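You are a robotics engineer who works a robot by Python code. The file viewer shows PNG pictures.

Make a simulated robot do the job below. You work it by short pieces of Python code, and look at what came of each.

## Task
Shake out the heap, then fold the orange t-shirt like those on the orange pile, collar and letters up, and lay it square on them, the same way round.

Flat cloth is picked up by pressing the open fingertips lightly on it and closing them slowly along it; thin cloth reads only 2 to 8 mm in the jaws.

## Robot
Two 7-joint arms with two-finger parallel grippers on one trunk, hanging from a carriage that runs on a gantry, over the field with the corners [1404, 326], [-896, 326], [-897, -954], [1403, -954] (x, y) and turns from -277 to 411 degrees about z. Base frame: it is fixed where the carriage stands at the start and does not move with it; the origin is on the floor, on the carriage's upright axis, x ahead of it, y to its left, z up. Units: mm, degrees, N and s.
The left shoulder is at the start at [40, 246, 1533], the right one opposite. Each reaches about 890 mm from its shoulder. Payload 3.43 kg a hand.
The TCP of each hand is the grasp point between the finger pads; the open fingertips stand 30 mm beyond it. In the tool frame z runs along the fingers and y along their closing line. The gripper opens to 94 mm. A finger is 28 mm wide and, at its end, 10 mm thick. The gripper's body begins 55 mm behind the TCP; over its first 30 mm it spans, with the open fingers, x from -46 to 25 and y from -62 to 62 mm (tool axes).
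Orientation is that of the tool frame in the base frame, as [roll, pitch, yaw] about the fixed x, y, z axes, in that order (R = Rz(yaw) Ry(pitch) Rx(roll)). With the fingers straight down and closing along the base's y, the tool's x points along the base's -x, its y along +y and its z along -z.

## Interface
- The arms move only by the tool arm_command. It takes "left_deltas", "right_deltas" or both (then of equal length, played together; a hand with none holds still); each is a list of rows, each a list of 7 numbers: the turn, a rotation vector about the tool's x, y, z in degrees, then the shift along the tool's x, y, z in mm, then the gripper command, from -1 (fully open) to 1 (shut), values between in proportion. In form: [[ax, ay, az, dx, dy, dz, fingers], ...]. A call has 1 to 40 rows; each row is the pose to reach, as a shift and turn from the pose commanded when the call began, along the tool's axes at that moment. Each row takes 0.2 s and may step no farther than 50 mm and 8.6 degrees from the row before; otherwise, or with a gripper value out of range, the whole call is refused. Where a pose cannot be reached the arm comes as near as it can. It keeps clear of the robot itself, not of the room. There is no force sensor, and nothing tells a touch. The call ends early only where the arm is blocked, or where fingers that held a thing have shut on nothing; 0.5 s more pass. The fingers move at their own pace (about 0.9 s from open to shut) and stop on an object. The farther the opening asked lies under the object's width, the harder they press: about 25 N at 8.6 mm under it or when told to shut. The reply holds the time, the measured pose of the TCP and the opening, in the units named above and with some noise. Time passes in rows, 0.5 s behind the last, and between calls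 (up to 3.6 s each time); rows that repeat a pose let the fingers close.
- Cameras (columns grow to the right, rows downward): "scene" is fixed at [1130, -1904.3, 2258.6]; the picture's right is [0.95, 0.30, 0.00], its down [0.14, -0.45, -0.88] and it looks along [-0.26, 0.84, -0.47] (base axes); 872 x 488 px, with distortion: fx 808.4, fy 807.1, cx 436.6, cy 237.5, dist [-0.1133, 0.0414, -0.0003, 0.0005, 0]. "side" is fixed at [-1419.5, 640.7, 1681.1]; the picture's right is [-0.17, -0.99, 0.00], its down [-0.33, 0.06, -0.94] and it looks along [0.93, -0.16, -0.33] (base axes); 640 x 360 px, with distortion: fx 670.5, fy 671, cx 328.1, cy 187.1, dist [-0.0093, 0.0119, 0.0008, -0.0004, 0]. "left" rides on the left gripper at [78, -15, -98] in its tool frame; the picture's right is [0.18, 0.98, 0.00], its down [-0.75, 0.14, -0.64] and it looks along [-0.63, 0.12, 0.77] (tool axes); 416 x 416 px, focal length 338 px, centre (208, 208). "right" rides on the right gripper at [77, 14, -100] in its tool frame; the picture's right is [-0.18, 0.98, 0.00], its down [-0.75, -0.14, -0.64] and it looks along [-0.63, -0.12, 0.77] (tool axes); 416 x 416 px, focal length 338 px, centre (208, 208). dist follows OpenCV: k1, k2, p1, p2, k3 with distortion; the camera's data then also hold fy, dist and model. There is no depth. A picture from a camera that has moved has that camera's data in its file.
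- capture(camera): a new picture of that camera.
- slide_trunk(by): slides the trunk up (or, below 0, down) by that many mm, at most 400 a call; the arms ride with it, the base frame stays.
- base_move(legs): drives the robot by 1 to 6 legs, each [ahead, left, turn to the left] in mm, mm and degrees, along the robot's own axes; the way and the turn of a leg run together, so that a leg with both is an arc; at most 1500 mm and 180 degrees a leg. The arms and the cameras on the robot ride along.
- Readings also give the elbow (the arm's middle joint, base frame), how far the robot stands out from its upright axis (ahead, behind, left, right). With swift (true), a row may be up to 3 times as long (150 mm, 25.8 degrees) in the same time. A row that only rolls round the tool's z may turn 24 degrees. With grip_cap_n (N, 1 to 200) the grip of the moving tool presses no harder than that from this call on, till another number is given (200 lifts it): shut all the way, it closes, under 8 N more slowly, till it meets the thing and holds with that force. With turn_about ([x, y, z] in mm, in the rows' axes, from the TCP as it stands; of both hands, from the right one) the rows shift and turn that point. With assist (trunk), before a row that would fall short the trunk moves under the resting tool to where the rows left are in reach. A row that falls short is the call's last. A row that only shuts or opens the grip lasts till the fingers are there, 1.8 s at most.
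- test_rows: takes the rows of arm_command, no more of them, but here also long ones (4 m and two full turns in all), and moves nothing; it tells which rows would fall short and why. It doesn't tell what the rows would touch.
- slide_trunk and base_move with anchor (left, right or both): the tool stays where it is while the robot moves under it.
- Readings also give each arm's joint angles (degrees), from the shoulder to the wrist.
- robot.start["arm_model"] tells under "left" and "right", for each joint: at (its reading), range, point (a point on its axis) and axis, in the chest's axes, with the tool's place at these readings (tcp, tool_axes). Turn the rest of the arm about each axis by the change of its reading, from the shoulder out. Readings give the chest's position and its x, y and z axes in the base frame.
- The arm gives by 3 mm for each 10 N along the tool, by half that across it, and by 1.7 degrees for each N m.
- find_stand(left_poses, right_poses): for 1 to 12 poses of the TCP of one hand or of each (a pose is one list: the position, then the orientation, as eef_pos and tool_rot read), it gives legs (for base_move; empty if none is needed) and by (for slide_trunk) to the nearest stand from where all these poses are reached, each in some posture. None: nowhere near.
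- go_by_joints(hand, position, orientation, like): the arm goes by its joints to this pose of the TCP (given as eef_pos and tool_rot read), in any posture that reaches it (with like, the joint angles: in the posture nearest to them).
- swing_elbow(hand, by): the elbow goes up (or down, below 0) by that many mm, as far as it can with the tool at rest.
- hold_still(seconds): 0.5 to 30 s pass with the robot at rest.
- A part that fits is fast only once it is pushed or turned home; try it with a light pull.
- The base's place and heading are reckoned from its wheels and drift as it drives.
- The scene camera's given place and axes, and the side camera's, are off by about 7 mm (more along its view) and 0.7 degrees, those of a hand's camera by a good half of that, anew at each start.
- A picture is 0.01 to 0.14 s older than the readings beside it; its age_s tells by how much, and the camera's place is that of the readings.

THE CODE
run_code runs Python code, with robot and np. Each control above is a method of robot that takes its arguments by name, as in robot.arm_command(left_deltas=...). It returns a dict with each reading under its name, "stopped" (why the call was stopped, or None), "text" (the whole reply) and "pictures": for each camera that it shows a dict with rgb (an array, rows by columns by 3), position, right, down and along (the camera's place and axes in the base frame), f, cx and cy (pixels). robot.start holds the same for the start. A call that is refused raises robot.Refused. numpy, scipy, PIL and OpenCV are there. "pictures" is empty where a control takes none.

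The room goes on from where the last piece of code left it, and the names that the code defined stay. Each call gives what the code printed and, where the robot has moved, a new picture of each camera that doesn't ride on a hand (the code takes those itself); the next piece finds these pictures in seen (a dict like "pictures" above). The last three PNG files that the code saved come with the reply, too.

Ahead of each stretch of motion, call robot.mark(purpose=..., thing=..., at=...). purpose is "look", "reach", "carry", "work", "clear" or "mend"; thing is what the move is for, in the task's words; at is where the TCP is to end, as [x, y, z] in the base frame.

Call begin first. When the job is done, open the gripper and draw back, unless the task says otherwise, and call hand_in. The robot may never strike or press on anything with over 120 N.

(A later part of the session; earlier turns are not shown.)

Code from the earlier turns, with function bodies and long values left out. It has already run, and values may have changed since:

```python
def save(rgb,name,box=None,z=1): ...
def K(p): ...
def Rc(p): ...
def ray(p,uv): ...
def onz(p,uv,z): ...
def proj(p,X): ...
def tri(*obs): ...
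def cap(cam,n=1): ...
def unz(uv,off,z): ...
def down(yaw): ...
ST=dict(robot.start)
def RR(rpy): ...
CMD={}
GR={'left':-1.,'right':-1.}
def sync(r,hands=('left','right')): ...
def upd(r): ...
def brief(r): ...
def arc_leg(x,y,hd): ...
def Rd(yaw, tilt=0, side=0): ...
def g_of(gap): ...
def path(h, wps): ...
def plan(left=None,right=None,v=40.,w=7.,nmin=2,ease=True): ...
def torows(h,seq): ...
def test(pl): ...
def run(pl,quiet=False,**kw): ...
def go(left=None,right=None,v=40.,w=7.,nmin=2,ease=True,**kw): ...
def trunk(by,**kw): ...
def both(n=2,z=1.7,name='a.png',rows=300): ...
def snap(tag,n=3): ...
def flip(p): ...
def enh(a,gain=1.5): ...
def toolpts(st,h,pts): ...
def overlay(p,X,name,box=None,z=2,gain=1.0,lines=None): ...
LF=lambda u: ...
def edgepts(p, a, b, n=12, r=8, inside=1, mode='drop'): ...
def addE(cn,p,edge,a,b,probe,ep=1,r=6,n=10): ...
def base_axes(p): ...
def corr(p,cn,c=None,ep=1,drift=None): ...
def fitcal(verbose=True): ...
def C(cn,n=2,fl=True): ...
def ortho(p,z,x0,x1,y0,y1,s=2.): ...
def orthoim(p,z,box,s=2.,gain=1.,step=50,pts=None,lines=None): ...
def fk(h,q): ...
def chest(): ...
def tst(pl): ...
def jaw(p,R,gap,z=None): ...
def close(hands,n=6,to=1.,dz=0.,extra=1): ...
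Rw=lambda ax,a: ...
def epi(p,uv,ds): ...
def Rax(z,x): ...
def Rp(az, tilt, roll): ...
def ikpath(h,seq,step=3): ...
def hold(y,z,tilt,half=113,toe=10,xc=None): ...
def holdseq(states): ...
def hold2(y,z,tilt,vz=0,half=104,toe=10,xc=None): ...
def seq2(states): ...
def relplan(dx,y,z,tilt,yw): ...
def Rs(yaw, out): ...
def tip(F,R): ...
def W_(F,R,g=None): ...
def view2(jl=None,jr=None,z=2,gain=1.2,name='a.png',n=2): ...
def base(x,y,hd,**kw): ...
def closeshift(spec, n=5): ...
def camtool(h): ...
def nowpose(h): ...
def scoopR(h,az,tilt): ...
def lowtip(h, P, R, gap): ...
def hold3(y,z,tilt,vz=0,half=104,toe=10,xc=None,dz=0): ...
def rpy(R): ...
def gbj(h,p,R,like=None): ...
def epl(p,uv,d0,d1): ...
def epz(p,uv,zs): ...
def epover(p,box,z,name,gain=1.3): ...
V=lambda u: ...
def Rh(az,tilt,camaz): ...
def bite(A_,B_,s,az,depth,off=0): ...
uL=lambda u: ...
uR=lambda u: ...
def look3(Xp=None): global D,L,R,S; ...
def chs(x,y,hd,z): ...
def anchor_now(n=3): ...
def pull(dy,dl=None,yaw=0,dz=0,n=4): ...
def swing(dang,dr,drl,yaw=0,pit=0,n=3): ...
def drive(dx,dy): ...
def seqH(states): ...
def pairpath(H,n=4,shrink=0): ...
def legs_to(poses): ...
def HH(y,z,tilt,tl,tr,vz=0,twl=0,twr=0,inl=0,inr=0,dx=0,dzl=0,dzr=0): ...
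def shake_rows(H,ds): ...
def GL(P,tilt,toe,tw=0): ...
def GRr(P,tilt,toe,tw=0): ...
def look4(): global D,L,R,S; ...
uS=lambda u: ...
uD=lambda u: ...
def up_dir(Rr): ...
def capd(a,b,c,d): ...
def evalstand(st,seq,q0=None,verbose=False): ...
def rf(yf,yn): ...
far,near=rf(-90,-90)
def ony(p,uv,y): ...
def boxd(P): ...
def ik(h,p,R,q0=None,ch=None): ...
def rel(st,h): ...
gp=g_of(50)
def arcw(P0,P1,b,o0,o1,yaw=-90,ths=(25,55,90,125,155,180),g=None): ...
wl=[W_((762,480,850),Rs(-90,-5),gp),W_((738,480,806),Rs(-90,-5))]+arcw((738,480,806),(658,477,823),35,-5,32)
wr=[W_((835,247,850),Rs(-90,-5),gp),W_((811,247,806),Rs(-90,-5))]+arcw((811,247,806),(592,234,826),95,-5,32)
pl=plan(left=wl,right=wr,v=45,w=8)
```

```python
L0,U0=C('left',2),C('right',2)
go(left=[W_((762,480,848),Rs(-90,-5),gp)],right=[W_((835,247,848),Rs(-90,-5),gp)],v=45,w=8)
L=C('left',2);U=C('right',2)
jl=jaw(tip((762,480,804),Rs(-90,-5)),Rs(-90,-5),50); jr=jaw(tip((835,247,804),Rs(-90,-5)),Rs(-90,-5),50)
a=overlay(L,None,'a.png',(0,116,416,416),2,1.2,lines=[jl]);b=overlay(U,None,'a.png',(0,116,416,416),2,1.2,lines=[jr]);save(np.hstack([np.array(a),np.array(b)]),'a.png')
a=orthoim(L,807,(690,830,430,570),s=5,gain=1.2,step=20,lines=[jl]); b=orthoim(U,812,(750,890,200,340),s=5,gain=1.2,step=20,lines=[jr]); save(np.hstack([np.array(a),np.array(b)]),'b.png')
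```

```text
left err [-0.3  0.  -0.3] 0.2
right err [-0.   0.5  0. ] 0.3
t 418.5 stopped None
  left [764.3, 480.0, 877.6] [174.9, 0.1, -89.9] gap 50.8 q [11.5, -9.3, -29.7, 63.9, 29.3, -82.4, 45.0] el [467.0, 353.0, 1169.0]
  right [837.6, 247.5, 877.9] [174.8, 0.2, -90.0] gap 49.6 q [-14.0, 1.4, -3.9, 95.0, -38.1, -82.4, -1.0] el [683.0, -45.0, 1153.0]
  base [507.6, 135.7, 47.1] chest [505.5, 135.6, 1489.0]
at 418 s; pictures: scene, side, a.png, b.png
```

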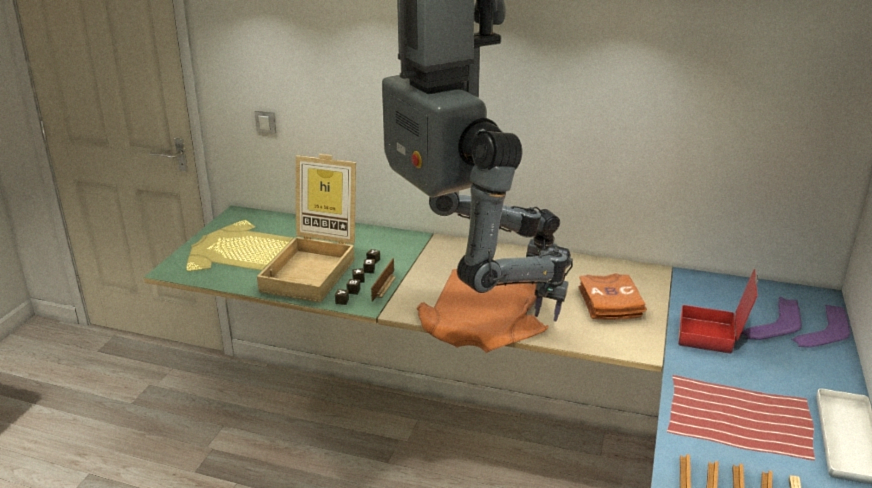

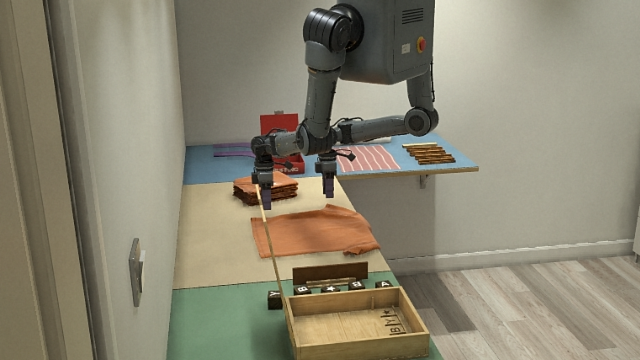

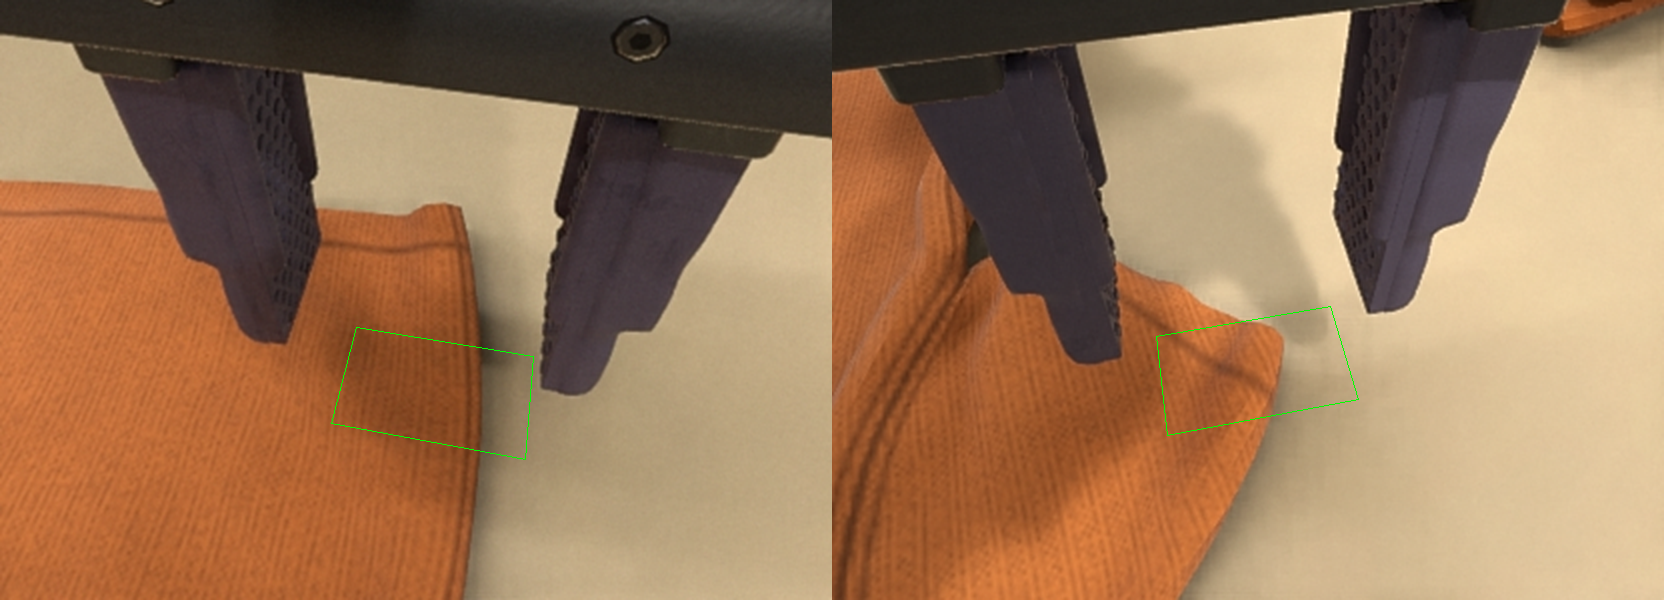

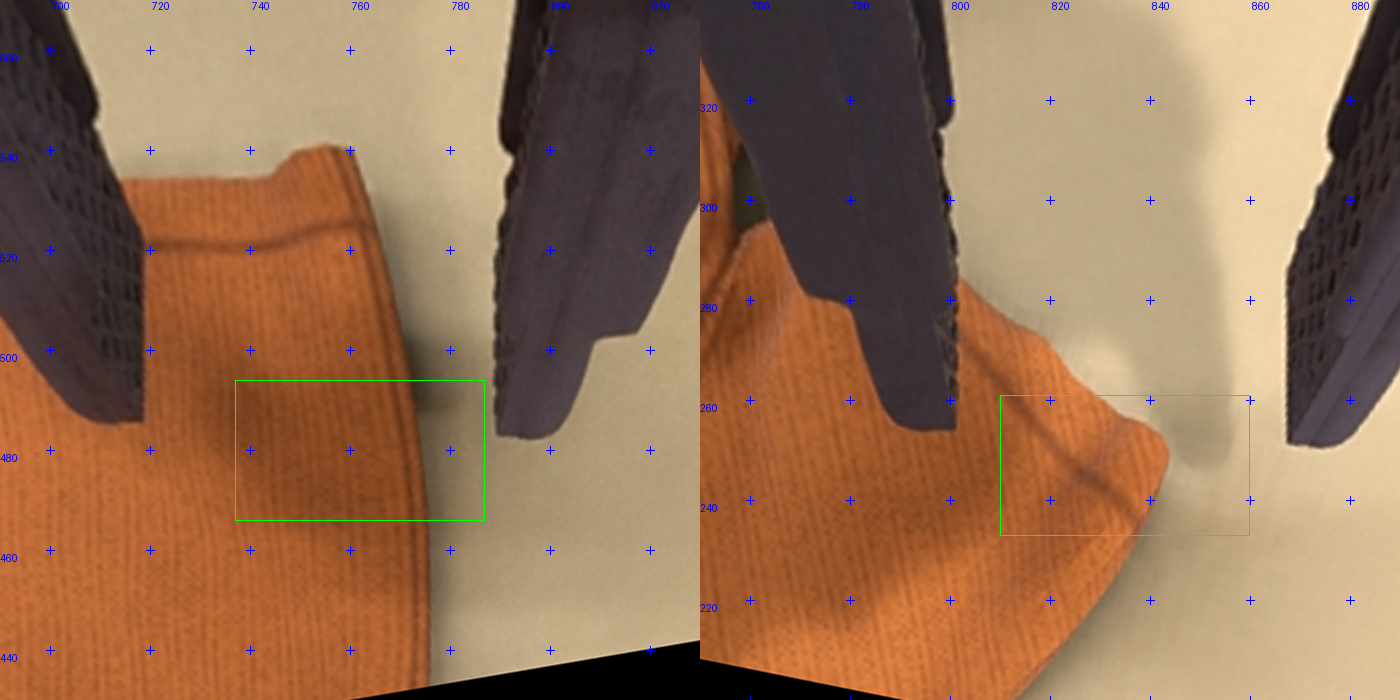

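```python
R0=Rs(-90,-5)
go(left=[W_((765,480,815),R0),W_((765,480,804),R0)],right=[W_((834,243,818),R0),W_((834,243,804.2),R0)],v=[25,10])
def pinch(spec,n=5,**kw):
    pl={}
    for h,dv in spec.items():
        p,R=CMD[h]; g0=GR[h]; dv=np.array(dv,float)
        u=np.r_[0.05,np.arange(1,n)/(n-1)]
        pl[h]=[(p+dv*u[i],R,g0+(1-g0)*min(1,(i+1)/(n-0.5))) for i in range(n)]
    return run(pl,**kw)
pinch({'left':(-17,0,1.8),'right':(-17,0,1.8)},grip_cap_n=15)
L,U=view2()
```

```text
left err [-0.2  0.1 -0.3] 0.2
right err [ 0.1  0.4 -0.9] 0.4
t 420.1 stopped None
  left [767.4, 480.1, 833.6] [174.9, 0.1, -89.9] gap 50.8 q [14.5, -8.6, -28.1, 53.5, 8.4, -75.0, 64.1] el [475.0, 368.9, 1174.0]
  right [836.7, 243.4, 833.2] [174.7, 0.2, -90.0] gap 49.6 q [-11.7, 6.3, -10.0, 86.4, -33.0, -74.0, -0.1] el [711.0, -52.0, 1152.0]
  base [507.6, 135.7, 47.1] chest [505.5, 135.7, 1489.0]
left err [ 0.2 -0.1  0.3] 0.1
right err [-0.3  0.  -0.2] 0.1
t 422.3 stopped None
  left [750.8, 479.9, 836.0] [175.0, 0.1, -89.9] gap 4.0 q [11.4, -6.6, -28.1, 58.9, 8.7, -76.6, 63.4] el [455.0, 364.0, 1166.0]
  right [819.3, 243.0, 835.7] [174.9, 0.1, -90.0] gap 3.4 q [-13.2, 6.8, -12.5, 88.3, -31.3, -74.2, 1.1] el [706.0, -60.0, 1154.0]
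  base [507.6, 135.7, 47.1] chest [505.6, 135.7, 1489.0]
at 423 s; pictures: scene, side, a.png
```

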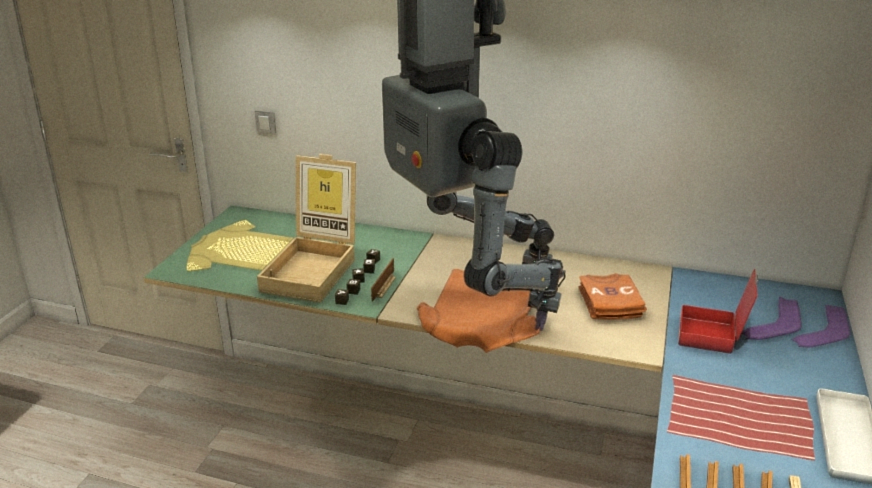

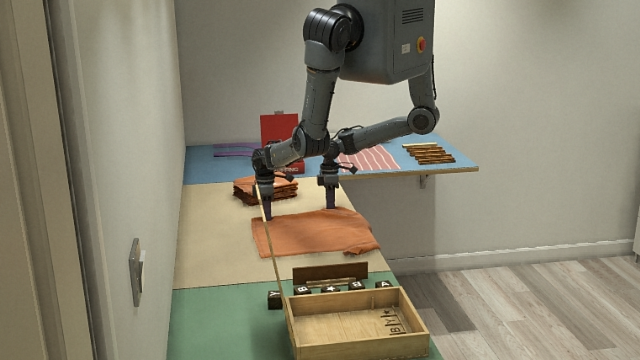

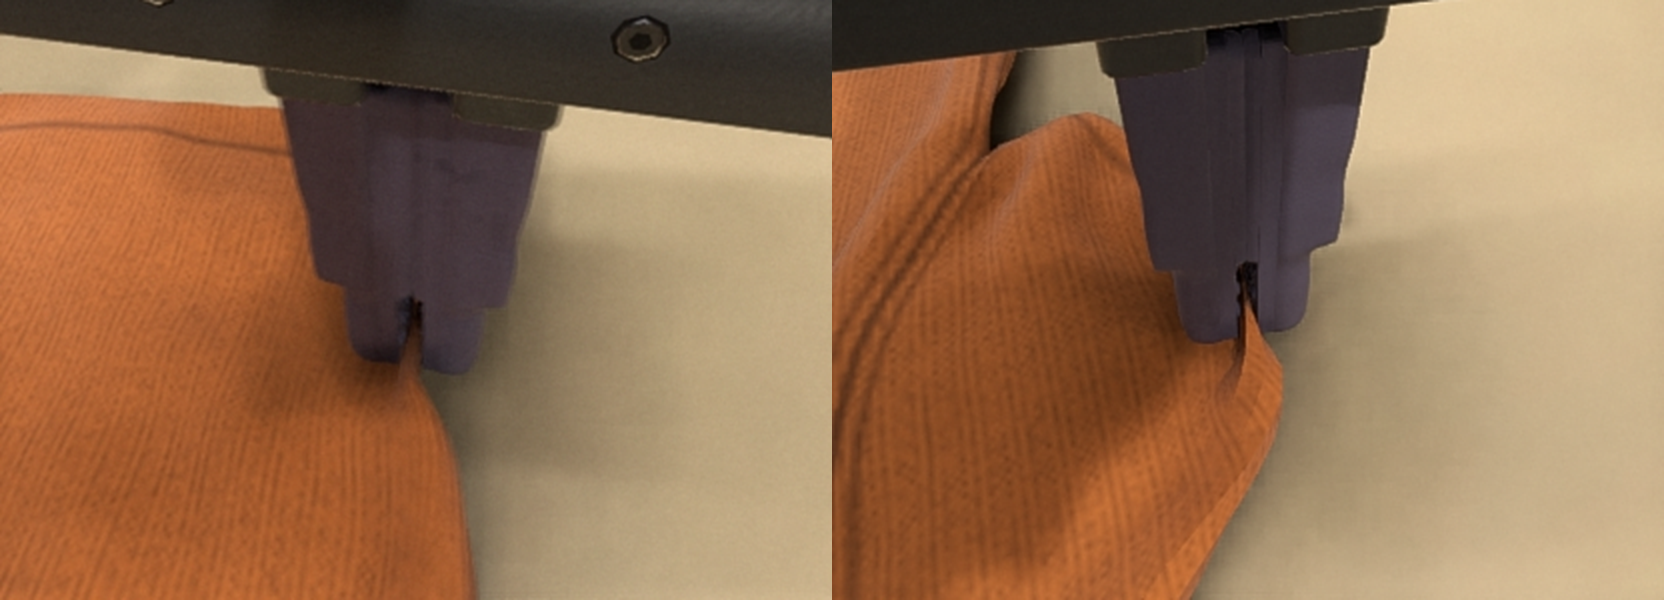

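```python
robot.mark(purpose='work',thing='orange t-shirt: fold right side and sleeve onto the back',at=[585,234,851])
wl=arcw((748,480,806),(659,477,823),36,-5,32); wr=arcw((817,243,806),(598,235,826),95,-5,32)
pl=plan(left=wl[:-1],right=wr[:-1],v=30,w=6); print(len(pl['left']),tst(pl)); run(pl)
L,U=view2(); S=C('scene',3);D=C('side',3)
overlay(D,None,'b.png',(200,160,400,290),7,1.2);overlay(S,None,'c.png',(410,250,570,360),9,1.2)
```

```text
11 every row is in reach
left err [-0.5 -0.  -0. ] 0.2
right err [-0.6  0.3 -0.8] 0.2
t 425.2 stopped None
  left [649.1, 477.1, 862.6] [-153.3, 0.0, -90.0] gap 2.5 q [-19.4, -9.9, 5.6, 92.9, -25.8, -54.5, 56.6] el [338.0, 235.0, 1163.0]
  right [594.1, 235.7, 889.3] [-153.2, 0.1, -90.2] gap 2.8 q [15.7, 10.6, -100.5, 91.7, -7.8, -101.0, 63.3] el [795.0, 39.0, 1161.0]
  base [507.6, 135.7, 47.1] chest [505.3, 135.7, 1488.8]
at 425 s; pictures: scene, side, a.png, b.png, c.png
```

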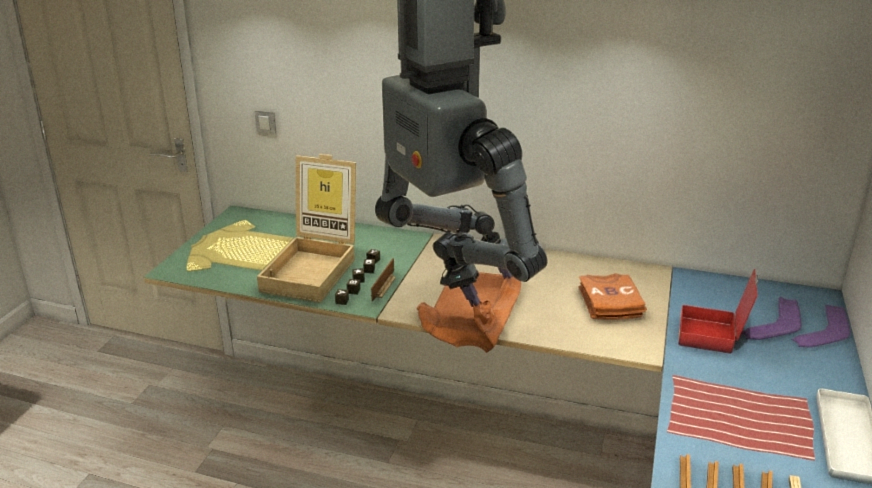

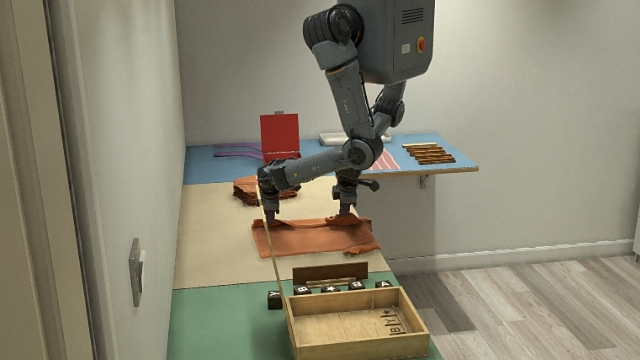

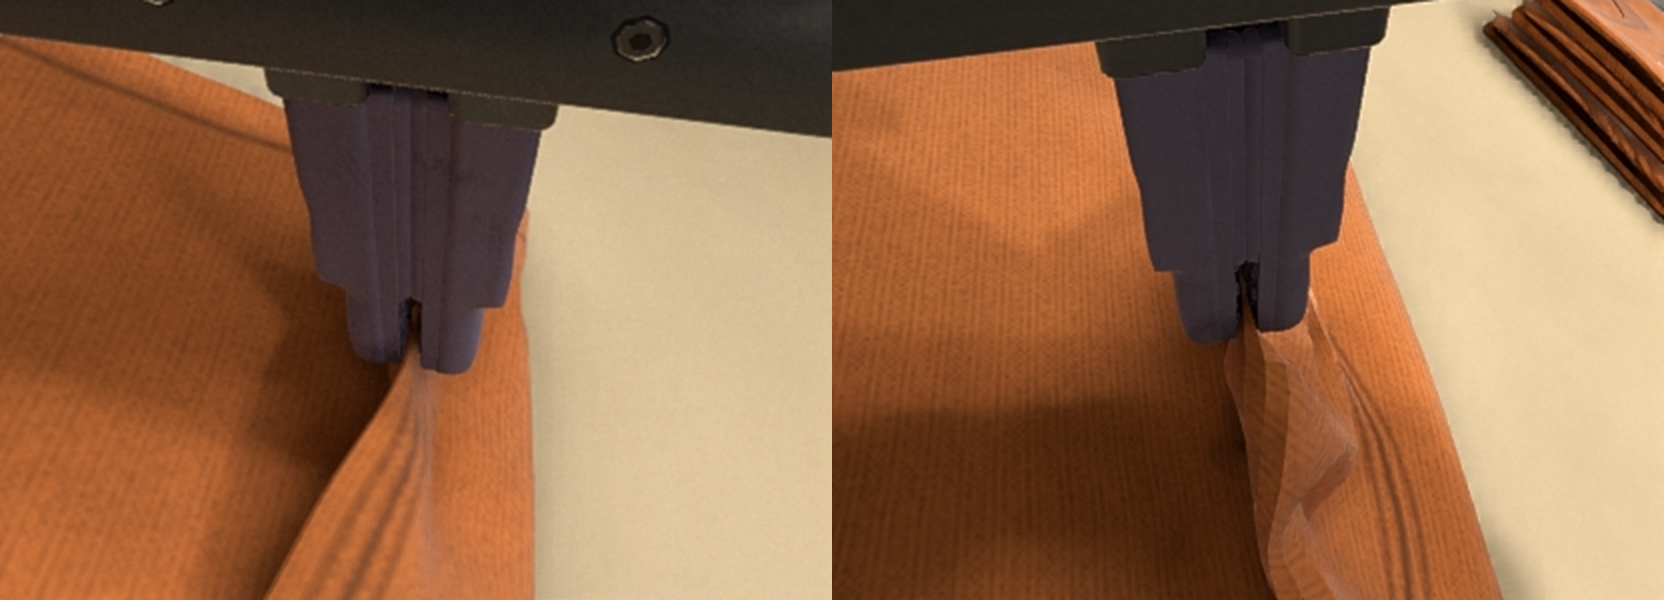

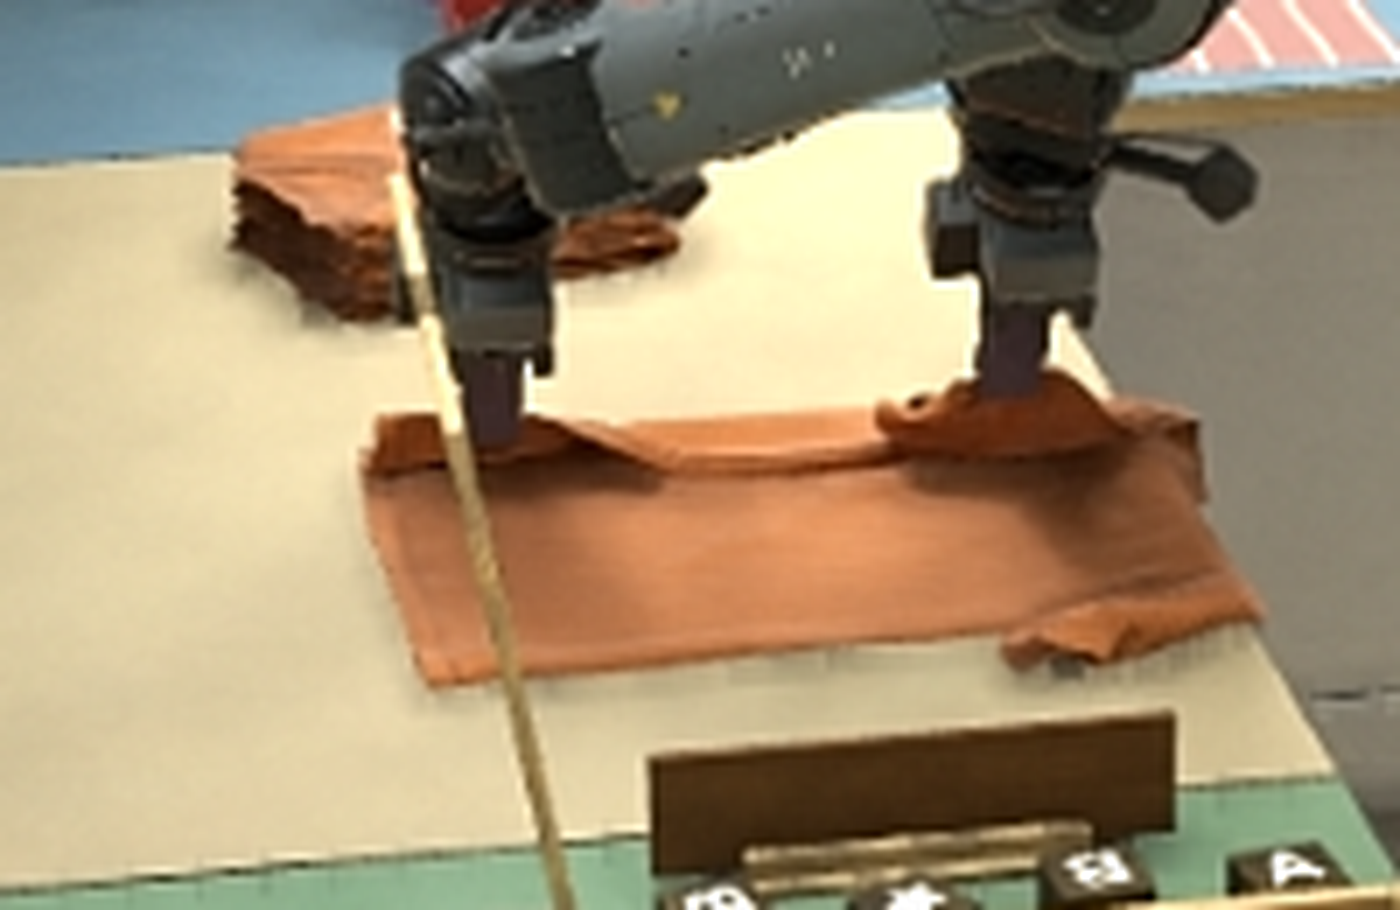

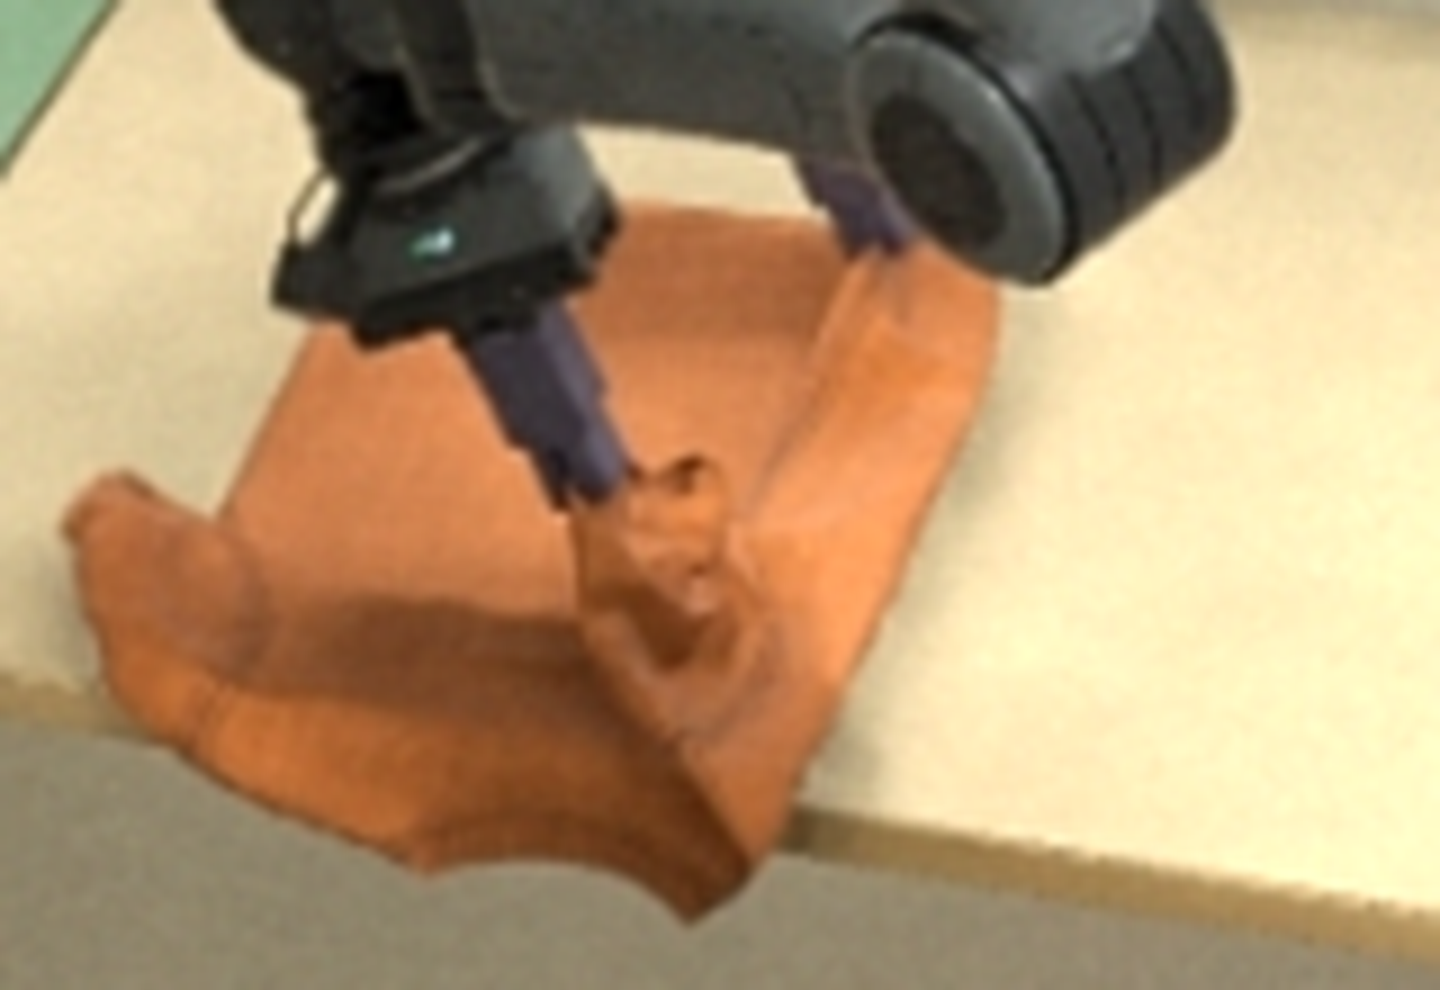

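```python
fl=[(609+ (525-y)*.0314+90,y,815) for y in (110,540)]
print(fl)
a=orthoim(S,815,(430,790,80,580),s=2,gain=1.2,lines=[fl]); b=orthoim(U,815,(560,800,80,580),s=2,gain=1.2,lines=[fl]); c=orthoim(L,815,(560,800,80,580),s=2,gain=1.2,lines=[fl])
save(np.hstack([np.array(a),np.array(b),np.array(c)]),'a.png')
```

```text
[(712.031, 110, 815), (698.529, 540, 815)]
at 425 s; pictures: a.png
```

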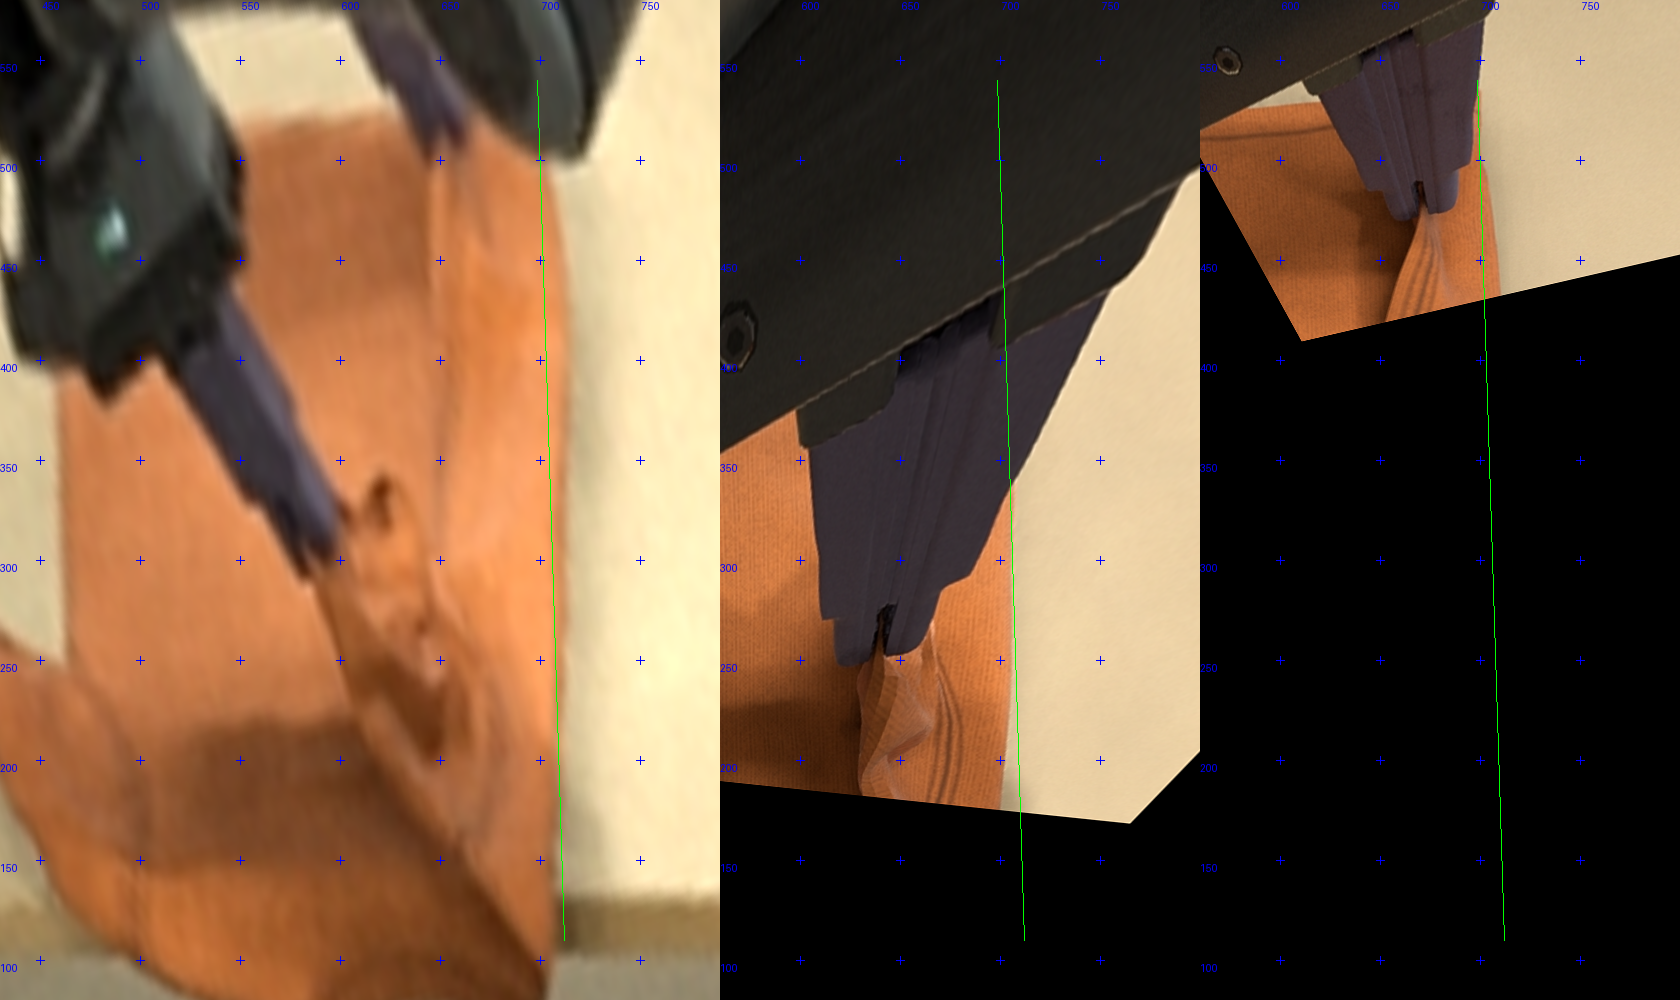

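```python
R1=Rs(-90,33)
Fl=np.array([653,477,822.]);Fr=np.array([594,235,824.])
go(left=[W_(Fl,R1)],right=[W_(Fr,R1)],v=16)
robot.mark(purpose='clear',thing='orange t-shirt: right flap',at=[560,235,925])
cl=Rw('y',-33).apply([1,0,0]); ax=R1.apply([0,0,-1]); print(cl,ax)
g1=g_of(24)
pl={h:[(tip(F+cl*s,R1),R1,g1) for s in (3,9,10)] for h,F in (('left',Fl),('right',Fr))}
run(pl,grip_cap_n=200)
go(left=[W_(Fl+cl*10+ax*25+[-8,0,0],R1),W_(Fl+[-45,0,75],Rs(-90,20))],right=[W_(Fr+cl*10+ax*25+[-8,0,0],R1),W_(Fr+[-45,0,80],Rs(-90,20))],v=[18,35])
L,U=view2(); S=C('scene',3);D=C('side',3)
overlay(D,None,'b.png',(200,160,400,290),7,1.2);overlay(S,None,'c.png',(410,250,570,360),9,1.2)
```

```text
left err [ 0.  -0.4 -0.4] 0.3
right err [ 0.   0.1 -0.7] 0.2
t 426.7 stopped None
  left [636.7, 476.6, 846.8] [-147.3, 0.1, -90.1] gap 2.5 q [-19.9, -10.2, 11.4, 89.1, -34.2, -45.9, 56.9] el [334.0, 233.0, 1164.0]
  right [577.7, 235.1, 848.5] [-147.1, 0.1, -90.2] gap 2.8 q [15.6, 2.4, -107.0, 76.8, -6.2, -99.4, 67.6] el [758.0, 69.0, 1159.0]
  base [507.6, 135.7, 47.1] chest [505.6, 135.7, 1488.8]
[0.83867057 0.         0.54463904] [-0.54463904  0.          0.83867057]
left err [ 0.1  0.5 -0.3] 0.2
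right err [-0.2  0.1 -0.7] 0.2
t 427.6 stopped None
  left [645.1, 477.5, 852.3] [-146.9, 0.2, -90.1] gap 23.6 q [-19.5, -10.6, 10.9, 89.5, -33.8, -46.3, 57.0] el [338.0, 233.0, 1164.0]
  right [585.8, 235.1, 853.9] [-147.1, 0.1, -90.2] gap 23.6 q [16.2, 3.9, -106.4, 79.1, -6.4, -100.0, 67.2] el [767.0, 66.0, 1160.0]
  base [507.6, 135.7, 47.1] chest [505.6, 135.6, 1488.8]
left err [-0.3  0.3  0.1] 0.1
right err [-0.7  0.2 -1. ] 0.2
t 429.6 stopped None
  left [597.4, 477.3, 925.3] [-159.9, 0.0, -89.9] gap 23.6 q [-25.1, -8.1, 7.6, 109.4, -37.0, -68.3, 68.4] el [306.0, 218.0, 1171.0]
  right [538.0, 235.2, 931.2] [-159.8, -0.1, -90.1] gap 23.6 q [11.2, 8.1, -97.8, 97.5, -7.0, -104.6, 60.8] el [768.0, 31.0, 1155.0]
  base [507.6, 135.7, 47.1] chest [505.5, 135.7, 1488.7]
at 430 s; pictures: scene, side, a.png, b.png, c.png
```

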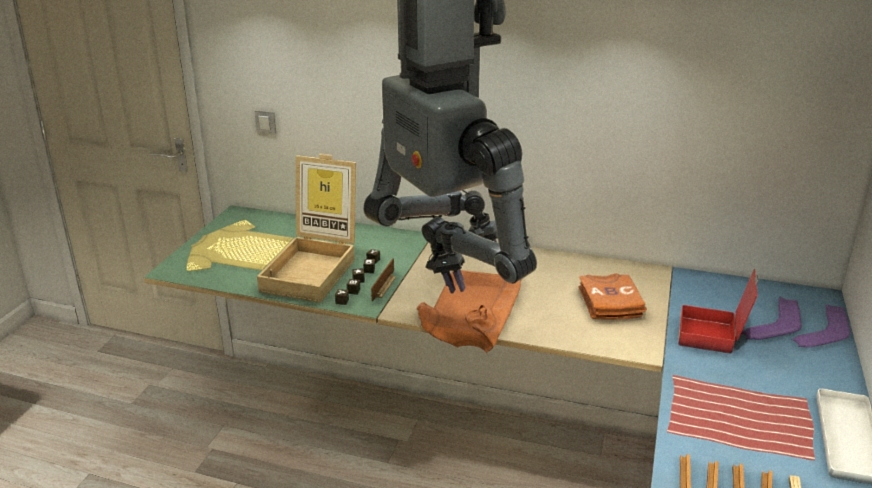

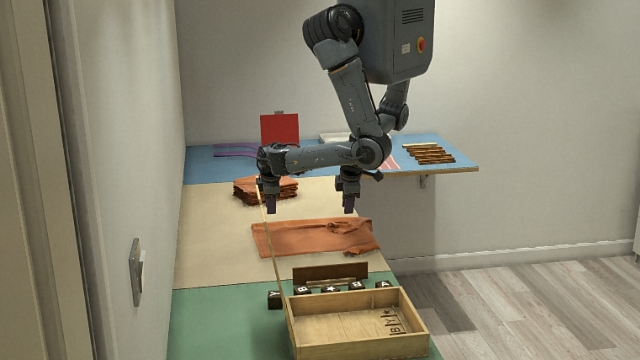

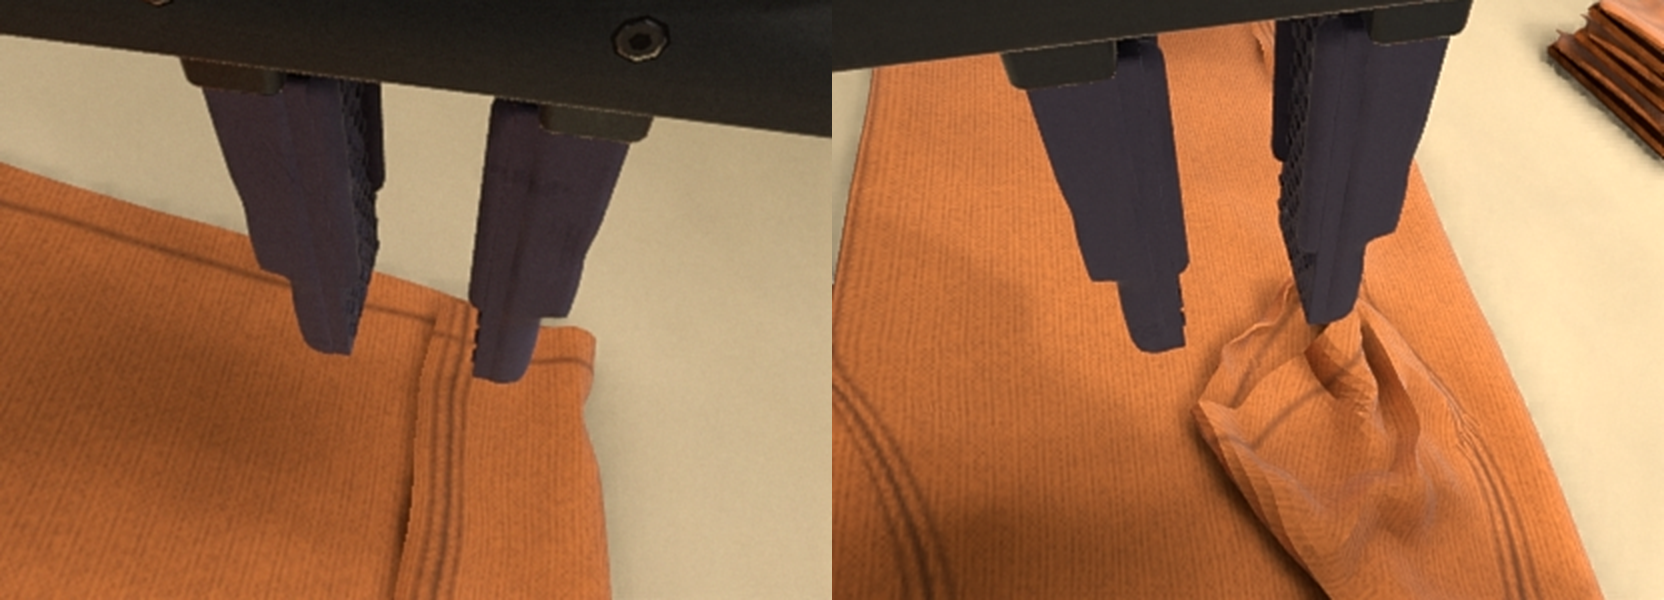

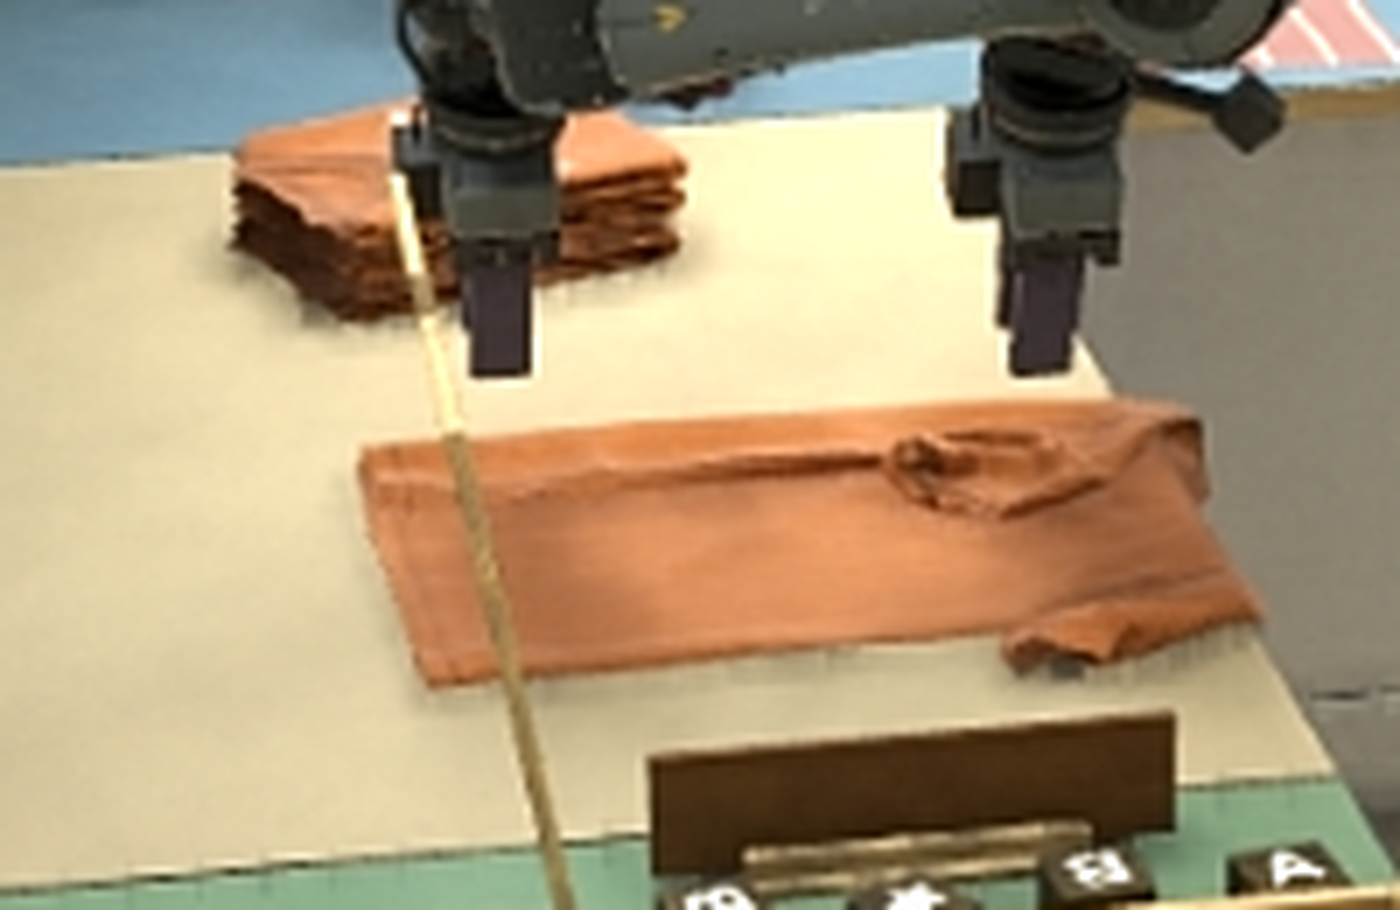

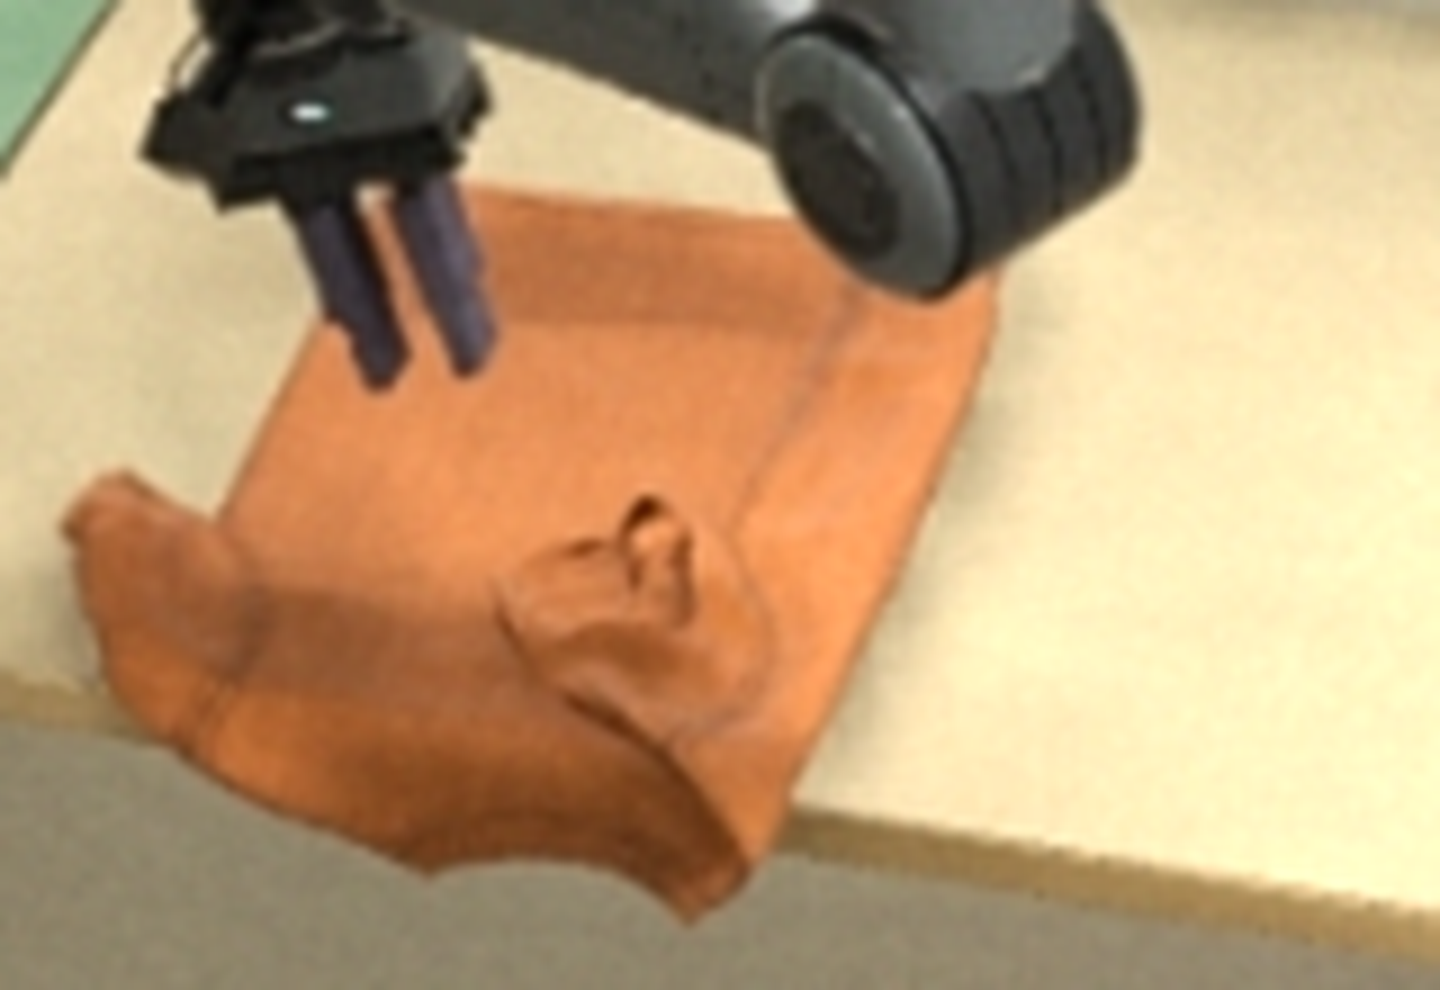

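```python
a=orthoim(S,808,(380,760,80,580),s=2,gain=1.2,lines=[fl]); b=orthoim(U,812,(420,740,80,580),s=2,gain=1.2,lines=[fl]); c=orthoim(L,810,(520,740,80,580),s=2,gain=1.2,lines=[fl])
save(np.hstack([np.array(a),np.array(b),np.array(c)]),'a.png')
overlay(U,None,'b.png',(150,220,416,416),4,1.3)
print(tri((U,(183,318)),(S,unz((497,585),(410,250),9)),(D,unz((1000,512),(200,160),7))))
print(tri((S,unz((648,497),(410,250),9)),(D,unz((910,437),(200,160),7))))
print(tri((S,unz((690,922),(410,250),9)),(D,unz((1208,498),(200,160),7))))
print(tri((S,unz((750,870),(410,250),9)),(D,unz((1200,420),(200,160),7))))
```

```text
(array([570.7, 246. , 810.6]), [1.9, 2.1, 1.7])
(array([618.2, 280.1, 834. ]), [0.1, 0.1])
(array([675.3, 119.4, 766.4]), [0.8, 0.8])
(array([697.7, 116.9, 797.3]), [1.7, 1.7])
at 430 s; pictures: a.png, b.png
```

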